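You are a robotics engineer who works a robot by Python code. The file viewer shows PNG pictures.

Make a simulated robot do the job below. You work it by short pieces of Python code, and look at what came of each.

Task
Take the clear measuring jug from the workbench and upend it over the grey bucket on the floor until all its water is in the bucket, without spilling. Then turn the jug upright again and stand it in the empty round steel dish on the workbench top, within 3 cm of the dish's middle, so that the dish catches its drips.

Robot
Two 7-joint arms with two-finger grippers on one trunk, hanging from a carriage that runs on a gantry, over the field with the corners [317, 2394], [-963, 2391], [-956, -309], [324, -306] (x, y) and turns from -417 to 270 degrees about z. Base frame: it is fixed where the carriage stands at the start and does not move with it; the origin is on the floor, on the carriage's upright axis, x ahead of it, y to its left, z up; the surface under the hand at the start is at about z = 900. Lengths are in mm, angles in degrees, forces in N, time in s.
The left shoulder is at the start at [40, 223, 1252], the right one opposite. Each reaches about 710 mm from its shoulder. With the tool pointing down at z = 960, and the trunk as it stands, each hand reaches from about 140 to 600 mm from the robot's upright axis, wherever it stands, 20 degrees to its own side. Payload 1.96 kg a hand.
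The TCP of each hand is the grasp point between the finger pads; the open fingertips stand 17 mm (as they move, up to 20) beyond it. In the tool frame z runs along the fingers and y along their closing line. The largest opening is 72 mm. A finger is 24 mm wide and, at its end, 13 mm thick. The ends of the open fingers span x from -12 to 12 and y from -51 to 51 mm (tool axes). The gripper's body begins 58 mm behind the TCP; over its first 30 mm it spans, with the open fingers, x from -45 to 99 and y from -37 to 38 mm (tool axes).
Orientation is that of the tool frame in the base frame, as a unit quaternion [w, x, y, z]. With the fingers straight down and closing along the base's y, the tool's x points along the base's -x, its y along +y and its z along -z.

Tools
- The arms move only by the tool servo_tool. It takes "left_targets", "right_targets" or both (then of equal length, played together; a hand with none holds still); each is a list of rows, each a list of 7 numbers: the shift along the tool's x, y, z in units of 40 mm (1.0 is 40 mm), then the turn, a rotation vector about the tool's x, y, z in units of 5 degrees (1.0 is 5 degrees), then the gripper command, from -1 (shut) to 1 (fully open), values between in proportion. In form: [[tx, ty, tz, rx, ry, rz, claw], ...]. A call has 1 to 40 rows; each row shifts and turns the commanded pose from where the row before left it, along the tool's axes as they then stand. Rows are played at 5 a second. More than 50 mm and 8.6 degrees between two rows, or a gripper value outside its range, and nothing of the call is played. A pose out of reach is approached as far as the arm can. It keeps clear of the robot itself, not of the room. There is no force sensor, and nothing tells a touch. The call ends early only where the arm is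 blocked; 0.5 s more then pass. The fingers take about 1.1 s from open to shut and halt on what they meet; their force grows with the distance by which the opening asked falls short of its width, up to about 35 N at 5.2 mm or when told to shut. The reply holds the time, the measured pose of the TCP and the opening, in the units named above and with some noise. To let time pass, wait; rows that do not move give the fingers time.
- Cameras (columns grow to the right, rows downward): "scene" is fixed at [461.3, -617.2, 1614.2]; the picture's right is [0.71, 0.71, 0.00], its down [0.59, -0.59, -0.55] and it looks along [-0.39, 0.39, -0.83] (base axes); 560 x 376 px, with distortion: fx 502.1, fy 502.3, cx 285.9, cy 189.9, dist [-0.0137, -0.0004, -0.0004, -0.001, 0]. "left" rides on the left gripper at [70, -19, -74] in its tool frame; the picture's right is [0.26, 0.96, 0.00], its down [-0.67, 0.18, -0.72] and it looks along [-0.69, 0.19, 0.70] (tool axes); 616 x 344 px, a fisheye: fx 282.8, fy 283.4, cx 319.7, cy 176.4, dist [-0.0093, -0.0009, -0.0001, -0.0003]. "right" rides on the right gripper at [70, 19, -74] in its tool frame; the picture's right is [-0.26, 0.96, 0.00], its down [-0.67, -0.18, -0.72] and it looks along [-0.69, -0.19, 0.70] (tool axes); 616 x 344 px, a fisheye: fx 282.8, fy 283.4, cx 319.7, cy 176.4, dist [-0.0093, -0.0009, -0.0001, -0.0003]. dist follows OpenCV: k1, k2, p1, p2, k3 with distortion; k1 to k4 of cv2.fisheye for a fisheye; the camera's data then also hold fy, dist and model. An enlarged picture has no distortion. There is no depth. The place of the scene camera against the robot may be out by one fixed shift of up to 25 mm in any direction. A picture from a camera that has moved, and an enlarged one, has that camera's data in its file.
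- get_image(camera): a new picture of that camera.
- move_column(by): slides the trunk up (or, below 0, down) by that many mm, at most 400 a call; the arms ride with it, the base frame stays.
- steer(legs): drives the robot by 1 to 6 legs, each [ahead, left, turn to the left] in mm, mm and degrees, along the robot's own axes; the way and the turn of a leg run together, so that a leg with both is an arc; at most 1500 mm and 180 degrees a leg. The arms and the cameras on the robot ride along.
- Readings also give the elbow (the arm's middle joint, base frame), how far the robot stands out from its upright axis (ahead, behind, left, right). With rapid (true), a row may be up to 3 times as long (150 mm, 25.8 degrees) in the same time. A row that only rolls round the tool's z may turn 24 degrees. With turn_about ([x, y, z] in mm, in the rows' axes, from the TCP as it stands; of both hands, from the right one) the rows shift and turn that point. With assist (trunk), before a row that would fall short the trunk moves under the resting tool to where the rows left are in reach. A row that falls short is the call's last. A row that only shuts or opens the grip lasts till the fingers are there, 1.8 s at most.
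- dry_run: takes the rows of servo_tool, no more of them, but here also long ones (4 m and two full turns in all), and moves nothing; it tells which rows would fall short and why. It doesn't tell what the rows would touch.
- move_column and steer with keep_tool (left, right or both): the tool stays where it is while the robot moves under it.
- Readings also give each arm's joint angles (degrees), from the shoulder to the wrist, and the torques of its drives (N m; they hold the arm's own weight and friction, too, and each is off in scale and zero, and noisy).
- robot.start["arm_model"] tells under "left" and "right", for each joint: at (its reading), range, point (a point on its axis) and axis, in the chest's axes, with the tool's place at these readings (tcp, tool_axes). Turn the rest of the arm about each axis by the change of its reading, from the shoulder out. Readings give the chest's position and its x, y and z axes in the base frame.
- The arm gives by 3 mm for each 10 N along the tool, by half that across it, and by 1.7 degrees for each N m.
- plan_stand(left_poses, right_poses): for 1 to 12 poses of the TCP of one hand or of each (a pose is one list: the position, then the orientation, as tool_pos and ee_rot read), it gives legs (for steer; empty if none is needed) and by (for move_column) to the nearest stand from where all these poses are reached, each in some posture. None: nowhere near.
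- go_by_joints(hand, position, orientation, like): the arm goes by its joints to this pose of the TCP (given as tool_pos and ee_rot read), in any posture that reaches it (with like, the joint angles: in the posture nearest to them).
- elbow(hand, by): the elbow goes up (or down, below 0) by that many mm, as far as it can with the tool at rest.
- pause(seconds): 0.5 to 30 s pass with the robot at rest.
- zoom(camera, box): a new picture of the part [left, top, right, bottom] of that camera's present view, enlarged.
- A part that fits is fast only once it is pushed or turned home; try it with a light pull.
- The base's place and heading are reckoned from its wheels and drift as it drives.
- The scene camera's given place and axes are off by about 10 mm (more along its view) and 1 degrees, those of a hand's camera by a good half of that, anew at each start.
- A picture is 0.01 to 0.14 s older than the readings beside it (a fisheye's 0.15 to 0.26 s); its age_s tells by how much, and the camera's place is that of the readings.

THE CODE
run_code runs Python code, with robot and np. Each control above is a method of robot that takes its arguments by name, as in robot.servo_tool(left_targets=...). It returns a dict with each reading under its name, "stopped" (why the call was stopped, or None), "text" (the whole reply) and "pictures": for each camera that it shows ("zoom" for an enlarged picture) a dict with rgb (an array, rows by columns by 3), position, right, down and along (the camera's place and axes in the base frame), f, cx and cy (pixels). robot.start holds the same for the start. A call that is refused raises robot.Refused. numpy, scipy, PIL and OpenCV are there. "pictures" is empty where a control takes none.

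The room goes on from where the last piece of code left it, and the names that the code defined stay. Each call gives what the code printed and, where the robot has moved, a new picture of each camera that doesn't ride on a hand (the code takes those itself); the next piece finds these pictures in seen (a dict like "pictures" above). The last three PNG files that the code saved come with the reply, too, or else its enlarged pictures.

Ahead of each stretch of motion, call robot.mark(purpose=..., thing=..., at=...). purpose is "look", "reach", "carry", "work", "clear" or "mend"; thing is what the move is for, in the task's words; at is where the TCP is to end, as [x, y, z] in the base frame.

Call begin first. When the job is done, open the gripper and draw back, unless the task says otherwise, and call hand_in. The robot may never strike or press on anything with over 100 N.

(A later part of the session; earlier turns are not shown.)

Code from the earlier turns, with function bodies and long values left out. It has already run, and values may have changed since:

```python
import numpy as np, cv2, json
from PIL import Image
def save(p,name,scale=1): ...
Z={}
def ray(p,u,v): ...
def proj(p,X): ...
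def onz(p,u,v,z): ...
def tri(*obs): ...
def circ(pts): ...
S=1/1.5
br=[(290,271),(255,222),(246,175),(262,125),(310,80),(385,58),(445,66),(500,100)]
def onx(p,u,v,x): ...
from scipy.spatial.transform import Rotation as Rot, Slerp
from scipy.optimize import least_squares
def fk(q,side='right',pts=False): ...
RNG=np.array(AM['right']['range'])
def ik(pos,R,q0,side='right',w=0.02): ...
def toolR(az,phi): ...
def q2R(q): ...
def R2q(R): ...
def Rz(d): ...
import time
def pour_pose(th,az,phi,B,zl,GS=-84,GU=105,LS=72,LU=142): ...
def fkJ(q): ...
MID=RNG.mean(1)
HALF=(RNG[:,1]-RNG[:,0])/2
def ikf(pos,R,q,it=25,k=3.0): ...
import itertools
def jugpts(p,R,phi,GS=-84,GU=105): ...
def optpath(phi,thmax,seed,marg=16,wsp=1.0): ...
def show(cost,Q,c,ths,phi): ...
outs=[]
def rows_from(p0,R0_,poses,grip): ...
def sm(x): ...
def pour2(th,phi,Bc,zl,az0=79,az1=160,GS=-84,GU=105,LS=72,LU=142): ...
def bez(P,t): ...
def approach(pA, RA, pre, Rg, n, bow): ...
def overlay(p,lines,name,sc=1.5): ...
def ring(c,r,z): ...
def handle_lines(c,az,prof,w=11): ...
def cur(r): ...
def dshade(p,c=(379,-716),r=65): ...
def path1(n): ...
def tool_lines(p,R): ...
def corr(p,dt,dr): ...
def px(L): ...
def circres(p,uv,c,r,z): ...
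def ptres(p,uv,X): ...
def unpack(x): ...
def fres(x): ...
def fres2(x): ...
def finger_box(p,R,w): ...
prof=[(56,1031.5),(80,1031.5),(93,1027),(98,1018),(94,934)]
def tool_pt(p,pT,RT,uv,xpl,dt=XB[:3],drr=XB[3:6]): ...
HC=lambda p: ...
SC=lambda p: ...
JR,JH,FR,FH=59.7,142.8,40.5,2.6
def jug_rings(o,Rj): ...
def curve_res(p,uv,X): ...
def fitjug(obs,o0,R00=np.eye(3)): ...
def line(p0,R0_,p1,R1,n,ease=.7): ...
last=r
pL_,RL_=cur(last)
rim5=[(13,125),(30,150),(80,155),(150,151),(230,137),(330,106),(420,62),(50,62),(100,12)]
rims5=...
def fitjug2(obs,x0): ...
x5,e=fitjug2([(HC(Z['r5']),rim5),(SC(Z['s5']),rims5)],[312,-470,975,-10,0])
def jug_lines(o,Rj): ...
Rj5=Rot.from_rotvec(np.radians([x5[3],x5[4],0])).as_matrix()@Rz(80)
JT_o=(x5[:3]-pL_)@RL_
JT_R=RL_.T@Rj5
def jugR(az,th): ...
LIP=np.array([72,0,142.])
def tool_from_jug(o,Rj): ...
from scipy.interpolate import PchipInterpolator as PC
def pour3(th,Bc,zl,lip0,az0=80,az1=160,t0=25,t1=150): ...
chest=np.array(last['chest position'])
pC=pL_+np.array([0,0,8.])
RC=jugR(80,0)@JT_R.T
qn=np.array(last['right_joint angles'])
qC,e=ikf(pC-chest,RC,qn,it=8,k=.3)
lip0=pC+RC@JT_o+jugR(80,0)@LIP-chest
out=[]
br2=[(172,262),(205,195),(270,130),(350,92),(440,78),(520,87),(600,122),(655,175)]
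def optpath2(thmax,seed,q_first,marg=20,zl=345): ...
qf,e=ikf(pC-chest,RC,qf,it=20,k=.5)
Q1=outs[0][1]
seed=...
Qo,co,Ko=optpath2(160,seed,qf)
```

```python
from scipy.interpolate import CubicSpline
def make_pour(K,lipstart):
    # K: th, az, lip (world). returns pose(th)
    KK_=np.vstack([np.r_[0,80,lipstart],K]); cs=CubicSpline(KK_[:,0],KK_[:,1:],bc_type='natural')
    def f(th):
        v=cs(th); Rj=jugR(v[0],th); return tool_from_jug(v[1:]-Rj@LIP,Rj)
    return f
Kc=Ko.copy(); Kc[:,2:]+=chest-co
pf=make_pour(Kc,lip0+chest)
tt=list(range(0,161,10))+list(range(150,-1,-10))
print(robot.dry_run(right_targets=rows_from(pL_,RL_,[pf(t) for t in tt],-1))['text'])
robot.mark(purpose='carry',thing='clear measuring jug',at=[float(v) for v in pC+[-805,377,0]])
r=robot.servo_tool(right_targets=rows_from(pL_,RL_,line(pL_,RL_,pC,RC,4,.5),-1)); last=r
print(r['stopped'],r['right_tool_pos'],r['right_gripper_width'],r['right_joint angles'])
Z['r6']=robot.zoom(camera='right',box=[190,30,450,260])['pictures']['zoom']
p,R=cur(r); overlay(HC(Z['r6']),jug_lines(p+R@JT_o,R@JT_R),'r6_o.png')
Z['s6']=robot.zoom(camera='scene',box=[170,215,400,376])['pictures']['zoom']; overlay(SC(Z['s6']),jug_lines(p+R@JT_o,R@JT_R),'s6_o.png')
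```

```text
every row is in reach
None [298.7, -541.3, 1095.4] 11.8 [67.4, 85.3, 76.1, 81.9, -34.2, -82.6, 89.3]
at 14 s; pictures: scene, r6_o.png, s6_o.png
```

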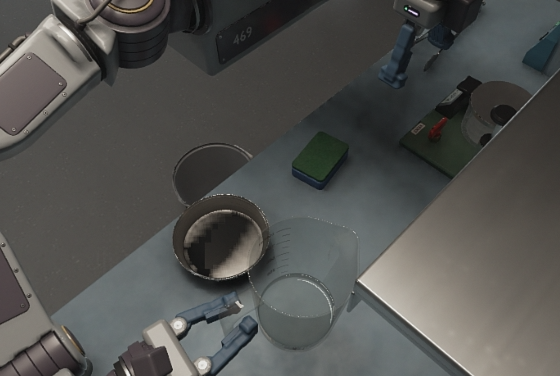

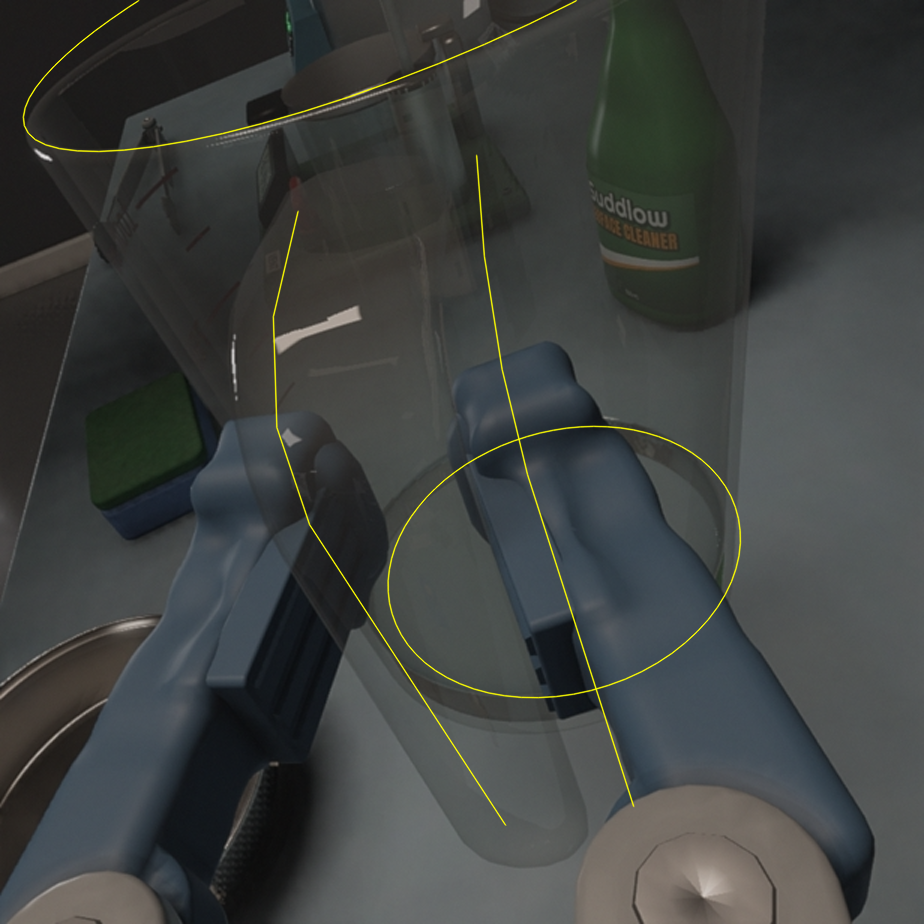

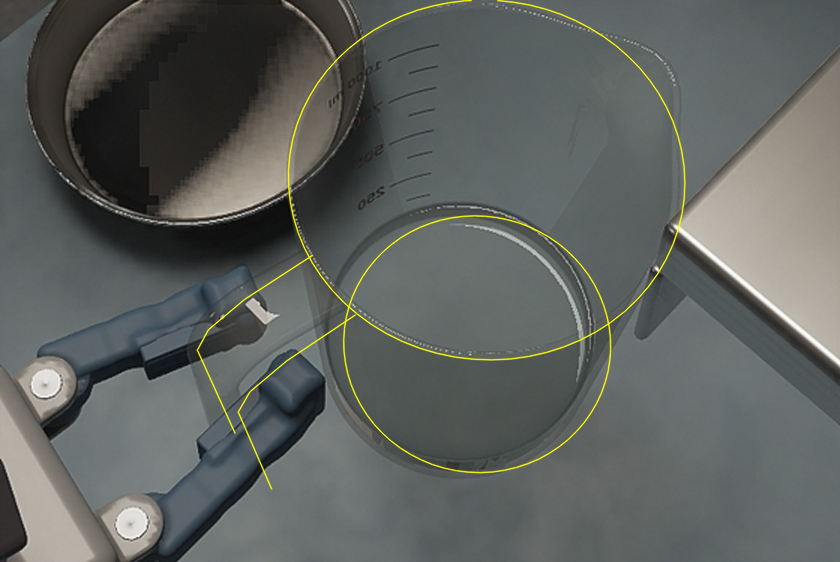

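```python
r=robot.steer(legs=[[-805,377,0]]); last=r; print(r['text'])
Z['r7']=robot.zoom(camera='right',box=[190,30,450,260])['pictures']['zoom']; save(Z['r7'],'r7.png',1.5)
Z['r7_all']=robot.zoom(camera='right',box=[60,0,616,344])['pictures']['zoom']; save(Z['r7_all'],'r7_all.png',1.5)
Z['l7_all']=robot.zoom(camera='left',box=[10,0,260,344])['pictures']['zoom']; save(Z['l7_all'],'l7_all.png',1.5)
```

```text
time_s: 18.4
left_tool_pos: [-546.4, 167.0, 1240.9]
left_ee_rot: [0.0, 0.002, 1.0, 0.0]
left_gripper_width: 72.0
left_joint angles: [156.8, -6.0, 59.4, 91.8, 43.0, -64.9, 18.0]
left_joint torques: [10.2, 4.89, 1.41, -7.81, 0.1, 0.02, 0.01]
left_elbow: [-702.8, 363.9, 1479.7]
right_tool_pos: [-514.9, -161.6, 1095.4]
right_ee_rot: [-0.449, 0.559, 0.461, 0.522]
right_gripper_width: 11.8
right_joint angles: [63.4, 84.9, 79.8, 81.4, -36.4, -82.8, 91.1]
right_joint torques: [11.25, 3.56, 5.81, -0.06, -0.88, 0.1, 0.02]
right_elbow: [-772.8, -286.5, 1223.8]
trunk travel left (down, up): [-575.0, 265.0]
robot x, y, heading: [-857.3, 192.9, -0.4]
stands out: [370.0, 94.0, 280.0, 564.0]
chest position: [-856.1, 191.9, 1251.2]
chest axes: [[1.0, -0.0045, -0.0002], [0.0045, 1.0, 0.0001], [0.0002, -0.0001, 1.0]]
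at 18 s; pictures: scene, r7.png, r7_all.png, l7_all.png
```

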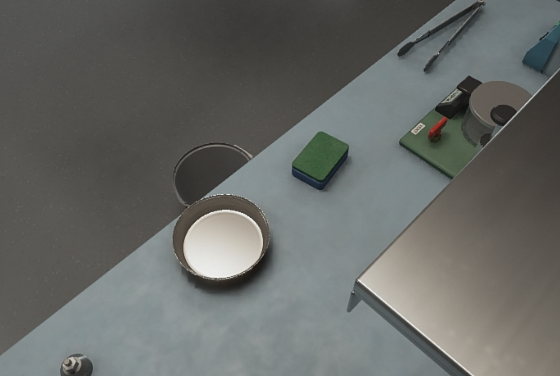

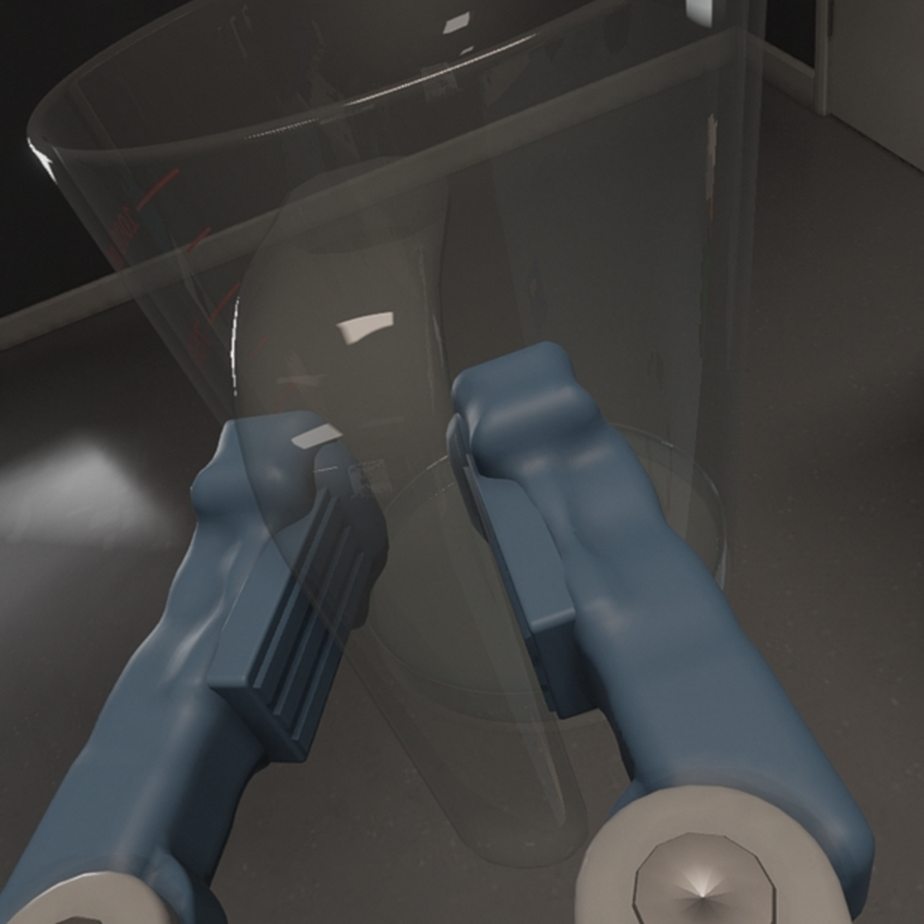

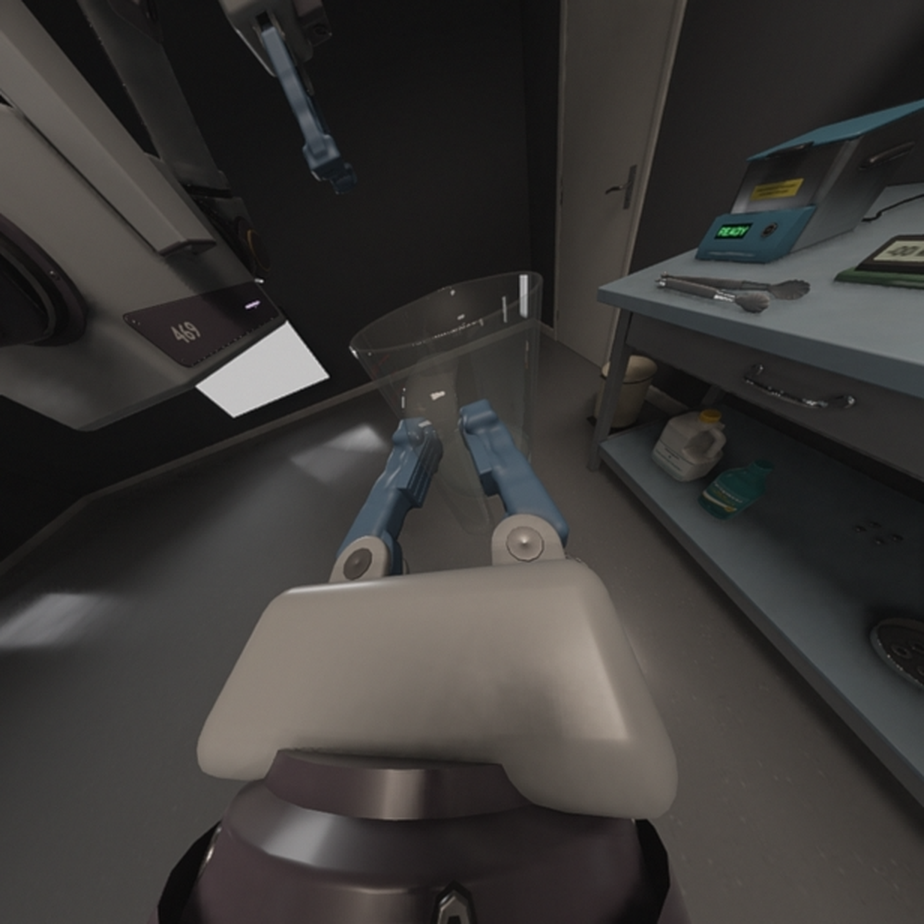

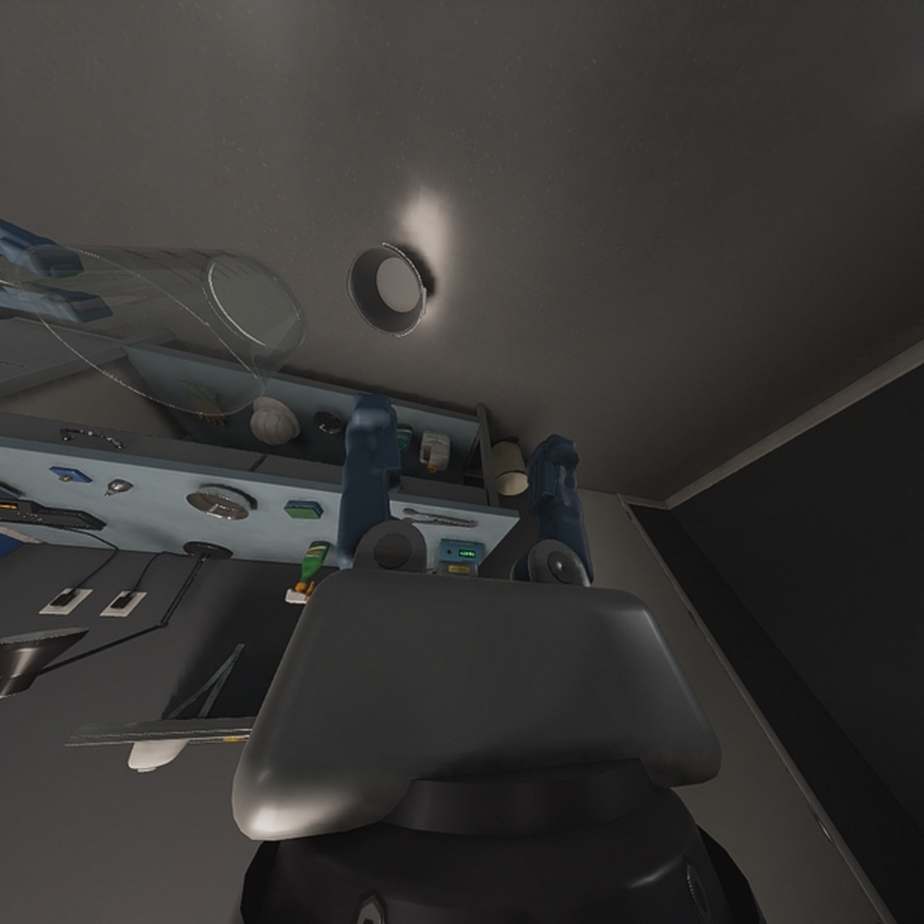

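```python
PL=robot.get_image(camera='left')['pictures']['left']
print(proj(PL,ring((-395,-100),150,260)[::9]))
Z['l7_b']=robot.zoom(camera='left',box=[180,0,300,40])['pictures']['zoom']; save(Z['l7_b'],'l7_b.png',1.5); print({k:v for k,v in Z['l7_b'].items() if k!='rgb'})
save(PL,'left.png',2)
```

```text
[[232.4  32.8]
 [260.7  26.5]
 [277.7   2.5]
 [271.9 -26.5]
 [245.2 -42. ]
 [214.9 -33.5]
 [200.2  -7.7]
 [207.9  19. ]
 [232.4  32.8]]
{'position': array([-616.5,  147.2, 1314.9]), 'right': array([-0.3,  1. , -0. ]), 'down': array([0.7, 0.2, 0.7]), 'along': array([ 0.7,  0.2, -0.7]), 'f': 1092.9, 'cx': 698.9, 'cy': 1034.9, 'age_s': 0.192}
at 18 s; pictures: l7_b.png, left.png
```

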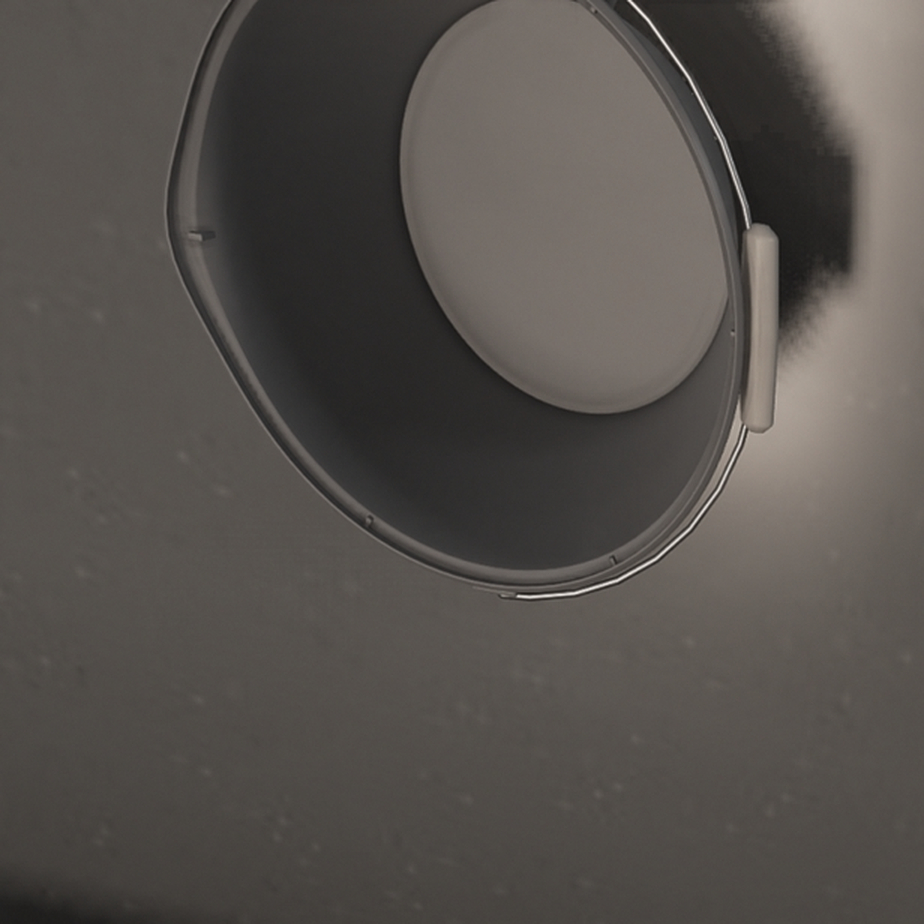

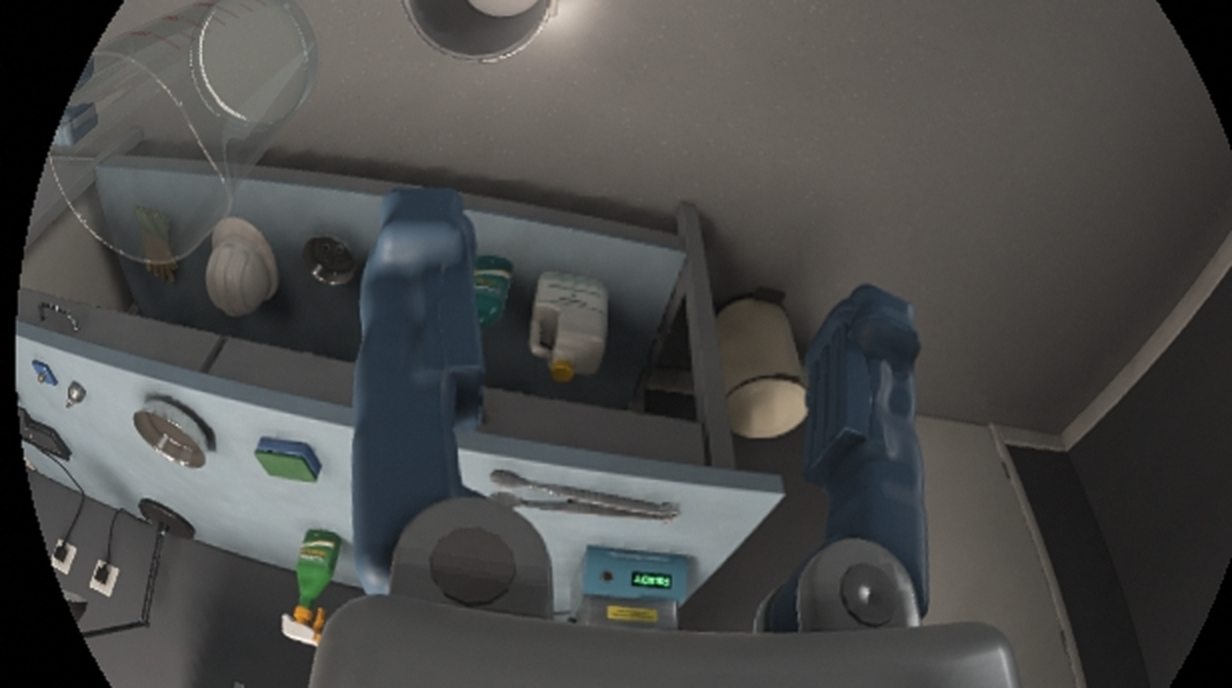

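```python
bl=[(228,0),(197,65),(250,405),(300,472),(370,535),(450,576),(520,589),(600,580),(665,535),(715,465),(741,380),(743,270),(715,160),(670,75),(615,8)]
bb=[(480,10),(425,60),(401,150),(415,255),(470,350),(540,402),(600,414),(670,388),(715,325)]
print('bottom',circ([onz(Z['l7_b'],*w,8) for w in px(bb)]))
for z in (220,240,260,280,300): print(z,'left',circ([onz(Z['l7_b'],*w,z) for w in px(bl)]),'scene',circ([onz(SC(Z['s_b']),*w,z) for w in px(br2)]))
print('dish in left pic',proj(Z['l7_all'],[[134,-435,938]])*1.5,'jug bottom',proj(Z['l7_all'],[cur(last)[0]+cur(last)[1]@JT_o])*1.5)
```

```text
bottom (array([-392.4, -104.8]), np.float64(100.2), np.float64(0.47))
220 left (array([-388.2, -111.1]), np.float64(145.1), np.float64(1.25)) scene (array([-424.5,  -84.1]), np.float64(141.4), np.float64(0.4))
240 left (array([-392.3, -106.4]), np.float64(142.5), np.float64(1.22)) scene (array([-411.6,  -92. ]), np.float64(139.3), np.float64(0.4))
260 left (array([-396.5, -101.6]), np.float64(139.8), np.float64(1.2)) scene (array([-398.7,  -99.9]), np.float64(137.3), np.float64(0.39))
280 left (array([-400.7,  -96.9]), np.float64(137.2), np.float64(1.18)) scene (array([-385.9, -107.8]), np.float64(135.3), np.float64(0.39))
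300 left (array([-404.8,  -92.2]), np.float64(134.5), np.float64(1.15)) scene (array([-373. , -115.8]), np.float64(133.2), np.float64(0.38))
dish in left pic [[220.3 503.7]] jug bottom [[265.2 313.1]]
at 18 s; pictures: none, as the robot has not moved
```

```python
BK=np.array([-395.,-103.,0]); chest=np.array(last['chest position']); hd=last['robot x, y, heading'][2]
pN,RN=cur(last); qN=np.array(last['right_joint angles'])
lip0=pN+RN@JT_o+RN@JT_R@LIP-chest
def optpath3(thmax,seed,q_first,c,marg=18,zl=315):
    ths=np.array([20,40,60,80,100,120,140,thmax]); n=len(ths)
    def f(x):
        Q=x.reshape(n,7); r=[]; W=[];AZs=[]
        for i,th in enumerate(ths):
            p,R,J,ps=fkJ(Q[i]); Rj=R@JT_R; o=p+c+R@JT_o; u=Rj[:,2]
            lip=o+Rj@LIP; mouth=o+142*u; W.append(lip); AZs.append(np.degrees(np.arctan2(-Rj[0,1],Rj[1,1]))%360)
            sd=np.array([np.cos(np.radians(AZs[-1])),np.sin(np.radians(AZs[-1]))])
            r+=[(np.degrees(np.arccos(np.clip(u[2],-1,1)))-th)*2, np.degrees(Rj[2,1])*(1 if th<=120 else .3)]
            if th>=60: r+=[max(0,np.hypot(*(lip[:2]+20*sd))-(20 if th<=120 else 40))*.5,max(0,abs(lip[2]-zl-{60:45,80:10,160:15}.get(th,0))-10)*.4]
            if th>120: r+=[max(0,np.hypot(*mouth[:2])-25)*.5]
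            r+=[max(0,300-(o[2]-50*np.sin(np.radians(th))))*.5,max(0,400-(ps[5]+c)[2])*.5]
            r+=list(np.maximum(0,np.abs(Q[i]-MID)-(HALF-marg))*.6)
            r+=[max(0,50-Q[i][3])*.6]
        r+=list((np.diff(np.vstack([q_first,Q]),axis=0)*np.array([1,1,.8,1,.7,.7,.5])*.06).ravel())
        W=np.vstack([lip0+c,W]); r+=list(np.diff(W,2,axis=0).ravel()*.03); r+=list(np.diff([80]+AZs,2)*.15)
        return np.array(r)
    s=least_squares(f,seed,max_nfev=40,x_scale=10.)
    Q=s.x.reshape(n,7); print('cost',round(s.cost,1),'chest rel bucket',c.round(0)); K=[]
    for q,th in zip(Q,ths):
        p,R,J,ps=fkJ(q); Rj=R@JT_R; o=p+c+R@JT_o; az=np.degrees(np.arctan2(-Rj[0,1],Rj[1,1]))%360
        K.append(np.r_[th,az,o+Rj@LIP])
        print(' ',th,q.round(0),'tcp',p.round(0),'az',round(az),'yt',round(np.degrees(Rj[2,1])),'lip',(o+Rj@LIP).round(0),'bottom',o.round(0))
    return Q,np.array(K)
c=chest-BK-[0,0,400]
Q3,K3=optpath3(160,Qo.ravel(),qN,c)
Kc=K3.copy(); Kc[:,2:]+=BK+[0,0,400]
pf=make_pour(Kc,lip0+chest)
tt=list(range(8,161,8))+list(range(152,-1,-8))
print(robot.dry_run(right_targets=rows_from(pN,RN,[pf(t) for t in tt],-1))['text'])
# margin: the same path 25 mm lower / farther
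for dv in ([0,0,-25],[25,0,0],[0,-25,0],[0,25,0],[-25,0,0]):
    print(dv,robot.dry_run(right_targets=rows_from(pN,RN,[(pf(t)[0]+np.array(dv)*min(1,t/40),pf(t)[1]) for t in tt],-1))['text'])
```

```text
cost 16.4 chest rel bucket [-461.  295.  851.]
  20 [ 81.  71.  48.  59. -27. -82.  75.] tcp [ 369. -403. -253.] az 79 yt 0 lip [-53.  52. 579.] bottom [-75. -62. 470.]
  40 [ 86.  59.  33.  51. -12. -70.  61.] tcp [ 394. -421. -321.] az 79 yt 0 lip [-32.  17. 457.] bottom [ -60. -126.  394.]
  60 [ 90.  46.  23.  50.   3. -57.  52.] tcp [ 423. -415. -361.] az 84 yt 0 lip [-19.  -8. 370.] bottom [ -36. -166.  362.]
  80 [ 94.  31.  18.  57.  19. -40.  45.] tcp [ 448. -384. -376.] az 95 yt 0 lip [-12. -23. 324.] bottom [   2. -174.  370.]
  100 [ 97.  19.  19.  68.  33. -17.  39.] tcp [ 460. -337. -381.] az 111 yt 0 lip [  3. -30. 305.] bottom [  49. -149.  401.]
  120 [95. 11. 23. 82. 44. 15. 37.] tcp [ 450. -295. -388.] az 130 yt 0 lip [ 25. -31. 305.] bottom [ 82. -97. 438.]
  140 [84.  9. 22. 91. 52. 54. 40.] tcp [ 419. -281. -407.] az 150 yt 0 lip [ 48. -28. 312.] bottom [ 79. -47. 467.]
  160 [68. 10. 13. 85. 44. 90. 35.] tcp [ 383. -291. -426.] az 169 yt 0 lip [ 58. -16. 334.] bottom [ 40. -11. 492.]
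every row is in reach
[0, 0, -25] every row is in reach
[25, 0, 0] every row is in reach
[0, -25, 0] every row is in reach
[0, 25, 0] every row is in reach
[-25, 0, 0] every row is in reach
at 18 s; pictures: scene
```

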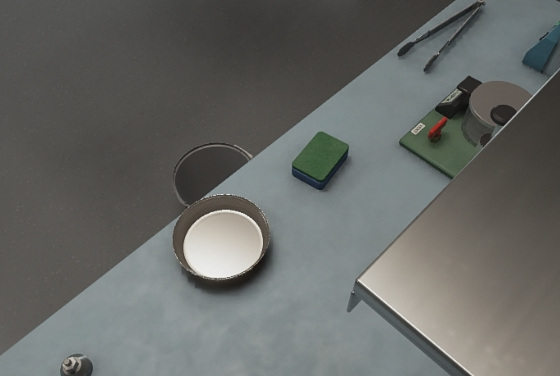

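```python
robot.mark(purpose='carry',thing='clear measuring jug',at=[float(v) for v in pN-[0,0,400]])
r=robot.move_column(by=-400); last=r; print(r['text'])
Z['l8_all']=robot.zoom(camera='left',box=[10,0,260,344])['pictures']['zoom']
p,R=cur(r)
overlay(Z['l8_all'],[ring(BK,139,260),ring(BK,100,8)]+jug_lines(p+R@JT_o,R@JT_R),'l8_o.png')
Z['l8_b']=robot.zoom(camera='left',box=[110,0,270,110])['pictures']['zoom']; save(Z['l8_b'],'l8_b.png',1.5)
Z['r8']=robot.zoom(camera='right',box=[190,30,450,260])['pictures']['zoom']; save(Z['r8'],'r8.png',1.5)
```

```text
time_s: 24.1
left_tool_pos: [-546.0, 166.0, 842.0]
left_ee_rot: [0.0, 0.003, 1.0, 0.0]
left_gripper_width: 72.0
left_joint angles: [156.9, -6.0, 59.5, 91.8, 43.0, -64.9, 18.0]
left_joint torques: [10.54, 4.79, 1.38, -7.99, 0.12, 0.01, 0.0]
left_elbow: [-700.1, 363.9, 1082.1]
right_tool_pos: [-514.8, -161.7, 696.2]
right_ee_rot: [-0.45, 0.558, 0.461, 0.523]
right_gripper_width: 11.8
right_joint angles: [60.5, 84.8, 83.0, 81.0, -35.4, -83.2, 90.5]
right_joint torques: [11.57, 4.07, 5.85, 0.07, -0.88, 0.0, -0.06]
right_elbow: [-776.1, -287.0, 823.5]
trunk travel left (down, up): [-175.0, 665.0]
robot x, y, heading: [-857.5, 193.0, -0.4]
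stands out: [370.0, 94.0, 280.0, 566.0]
chest position: [-857.3, 194.4, 853.0]
chest axes: [[1.0, -0.0044, -0.0001], [0.0044, 1.0, 0.0001], [0.0001, -0.0001, 1.0]]
at 24 s; pictures: scene, l8_o.png, l8_b.png, r8.png
```

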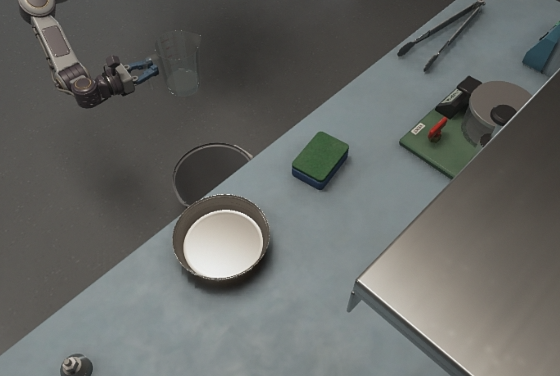

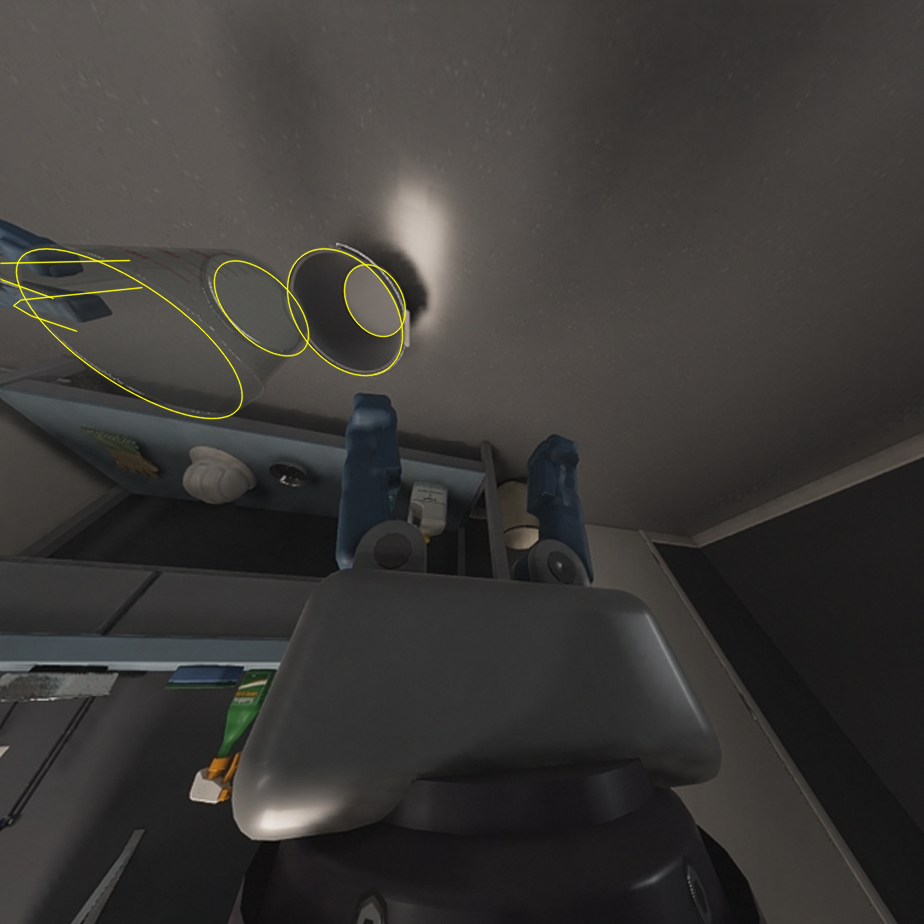

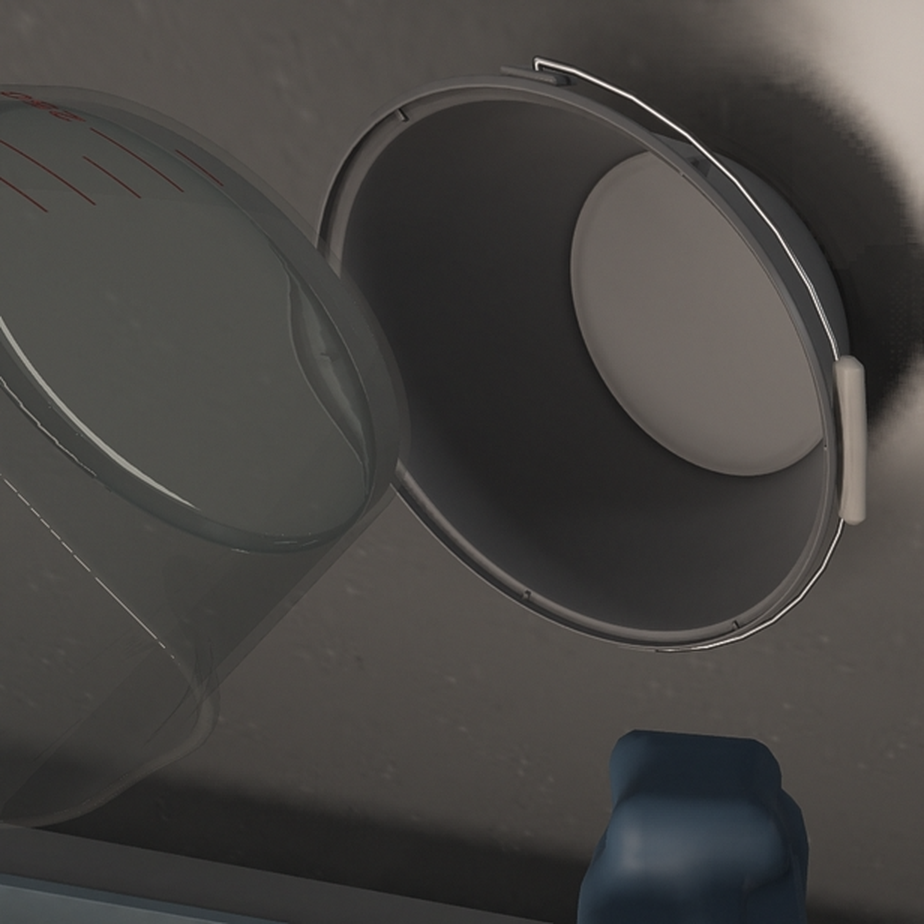

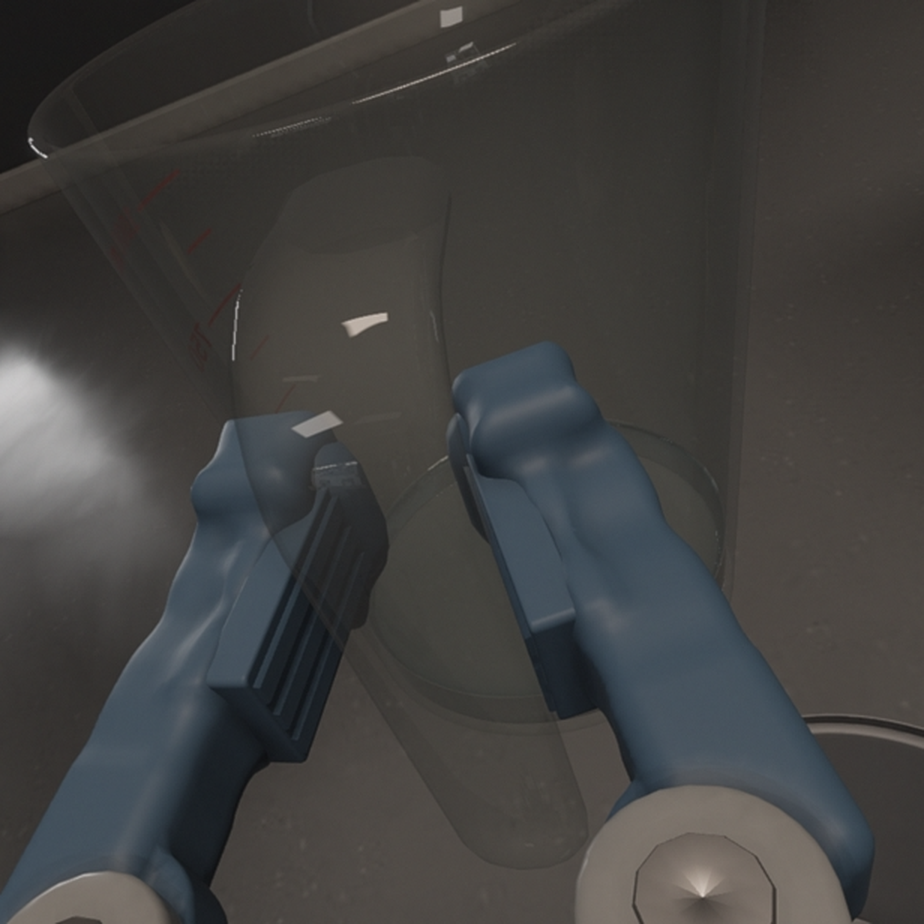

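```python
pN,RN=cur(last); lipS=pN+RN@JT_o+RN@JT_R@LIP
Kw=K3.copy(); Kw[:,2:]+=BK
pf=make_pour(Kw,lipS)
steps=[2,4,5.5,6,6,6,6,5.5,5,4.5, 4,3.5,3.2,3,2.8,2.8,2.8,2.8,2.8,3,3,3.2,3.5,3.8,4.2, 4.6,5,5.4,5.7,5.7,5.7,5.7,5.7,5.5,5,3.8,2.5,1.3]
th=np.cumsum(steps); th*=160/th[-1]
poses=[pf(t) for t in th]; rows=rows_from(pN,RN,poses,-1); a=np.array(rows)
print(len(rows),(np.linalg.norm(a[:,:3],axis=1)*40).round(0),(np.linalg.norm(a[:,3:6],axis=1)*5).round(1))
d=robot.dry_run(right_targets=rows)['text']; print(d)
if 'every row' in d and (np.linalg.norm(a[:,3:6],axis=1)*5).max()<8.6:
    robot.mark(purpose='work',thing='clear measuring jug',at=[float(v) for v in poses[-1][0]])
    r=robot.servo_tool(right_targets=rows); last=r; print(r['text'])
    p,R=cur(r); print('err',p-poses[-1][0],np.degrees(Rot.from_matrix(poses[-1][1].T@R).as_rotvec()))
    Z['l9']=robot.zoom(camera='left',box=[110,0,270,110])['pictures']['zoom']; save(Z['l9'],'l9.png',1.5)
    Z['r9']=robot.zoom(camera='right',box=[190,30,450,260])['pictures']['zoom']; save(Z['r9'],'r9.png',1.5)
    Z['s9']=robot.zoom(camera='scene',box=[140,80,290,220])['pictures']['zoom']; save(Z['s9'],'s9.png',1.5)
```

```text
38 [12. 25. 32. 32. 28. 24. 21. 17. 14. 12. 10.  8.  7.  6.  6.  6.  6.  6.
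  6.  7.  7.  8.  9.  9. 10. 11. 12. 12. 12. 11. 11. 11. 12. 12. 11.  8.
  5.  3.] [2.6 4.  5.5 6.  6.  6.  6.  5.5 5.  4.6 4.1 3.7 3.4 3.3 3.1 3.2 3.2 3.3
 3.3 3.6 3.7 4.  4.5 5.  5.6 6.2 6.8 7.5 8.  8.  8.  8.  7.9 7.6 6.8 5.2
 3.4 1.8]
every row is in reach
time_s: 32.4
left_tool_pos: [-546.1, 166.7, 840.9]
left_ee_rot: [0.0, 0.002, 1.0, 0.0]
left_gripper_width: 72.0
left_joint angles: [156.9, -6.1, 59.6, 91.5, 43.5, -65.2, 17.6]
left_joint torques: [10.36, 4.92, 1.41, -7.77, 0.05, 0.01, 0.01]
left_elbow: [-702.1, 366.7, 1082.1]
right_tool_pos: [-474.1, -99.9, 423.6]
right_ee_rot: [0.595, 0.085, 0.798, -0.054]
right_gripper_width: 0.1
right_joint angles: [56.8, -7.3, -3.2, 72.4, 84.6, 71.4, 89.5]
right_joint torques: [13.84, -0.37, -1.32, -0.79, 1.08, 0.02, -0.02]
right_elbow: [-615.5, -0.3, 684.2]
right joints allow a turn about the tool's z of: [280.0, -110.0]
trunk travel left (down, up): [-175.0, 665.0]
robot x, y, heading: [-857.5, 193.0, -0.4]
stands out: [408.0, 94.0, 280.0, 318.0]
chest position: [-856.2, 193.3, 851.2]
chest axes: [[1.0, -0.0045, 0.0001], [0.0045, 1.0, 0.0], [-0.0001, 0.0, 1.0]]
err [-0.6 -0.1 -1.5] [-0.1 -0.  -0.2]
at 34 s; pictures: scene, l9.png, r9.png, s9.png
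```

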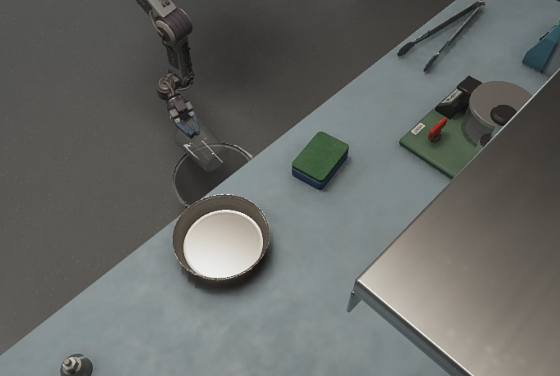

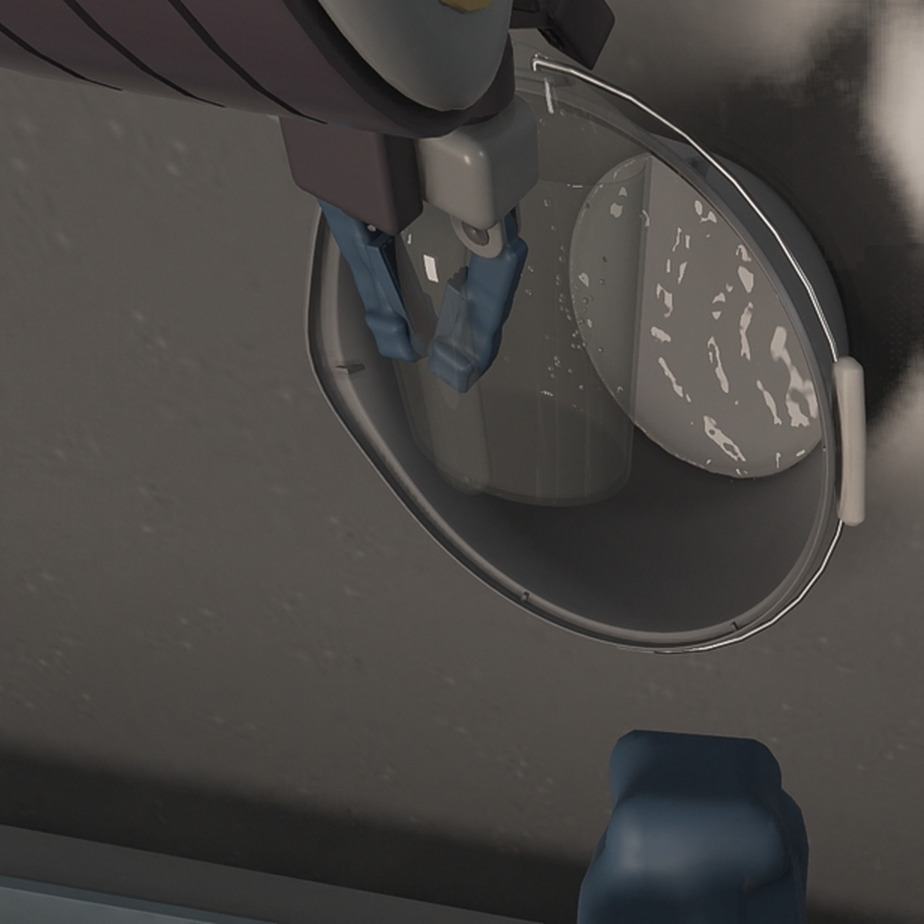

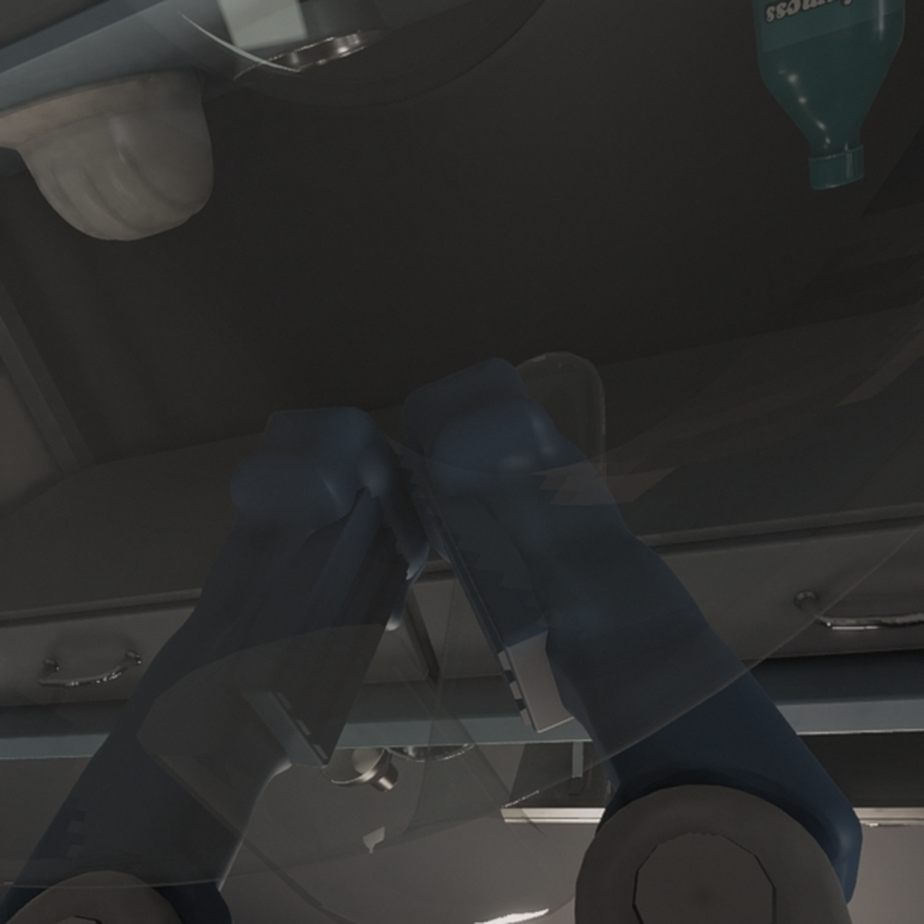

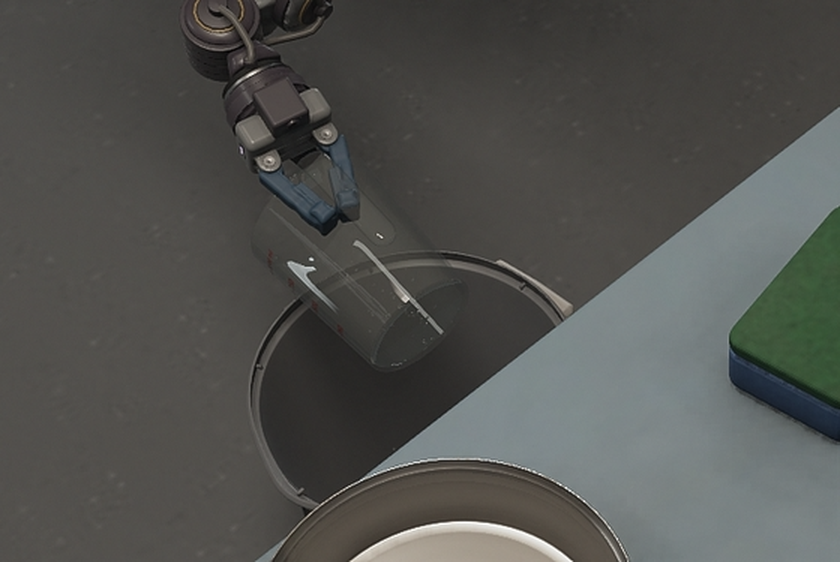

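```python
p9,R9=cur(last)
Z['s10']=robot.zoom(camera='scene',box=[160,105,240,185])['pictures']['zoom']; save(Z['s10'],'s10.png',2)
Z['l10']=robot.zoom(camera='left',box=[150,0,230,70])['pictures']['zoom']; save(Z['l10'],'l10.png',1.5)
Z['r10_all']=robot.zoom(camera='right',box=[60,0,616,344])['pictures']['zoom']
im=np.clip((Z['r10_all']['rgb']/255.)**.6*300,0,255).astype(np.uint8); Image.fromarray(im).resize((1232,1232),Image.LANCZOS).save('r10_all.png')
print(robot.get_image(camera='right')['text'][:300])
```

```text
taken
at 39 s; pictures: s10.png, l10.png, r10_all.png
```

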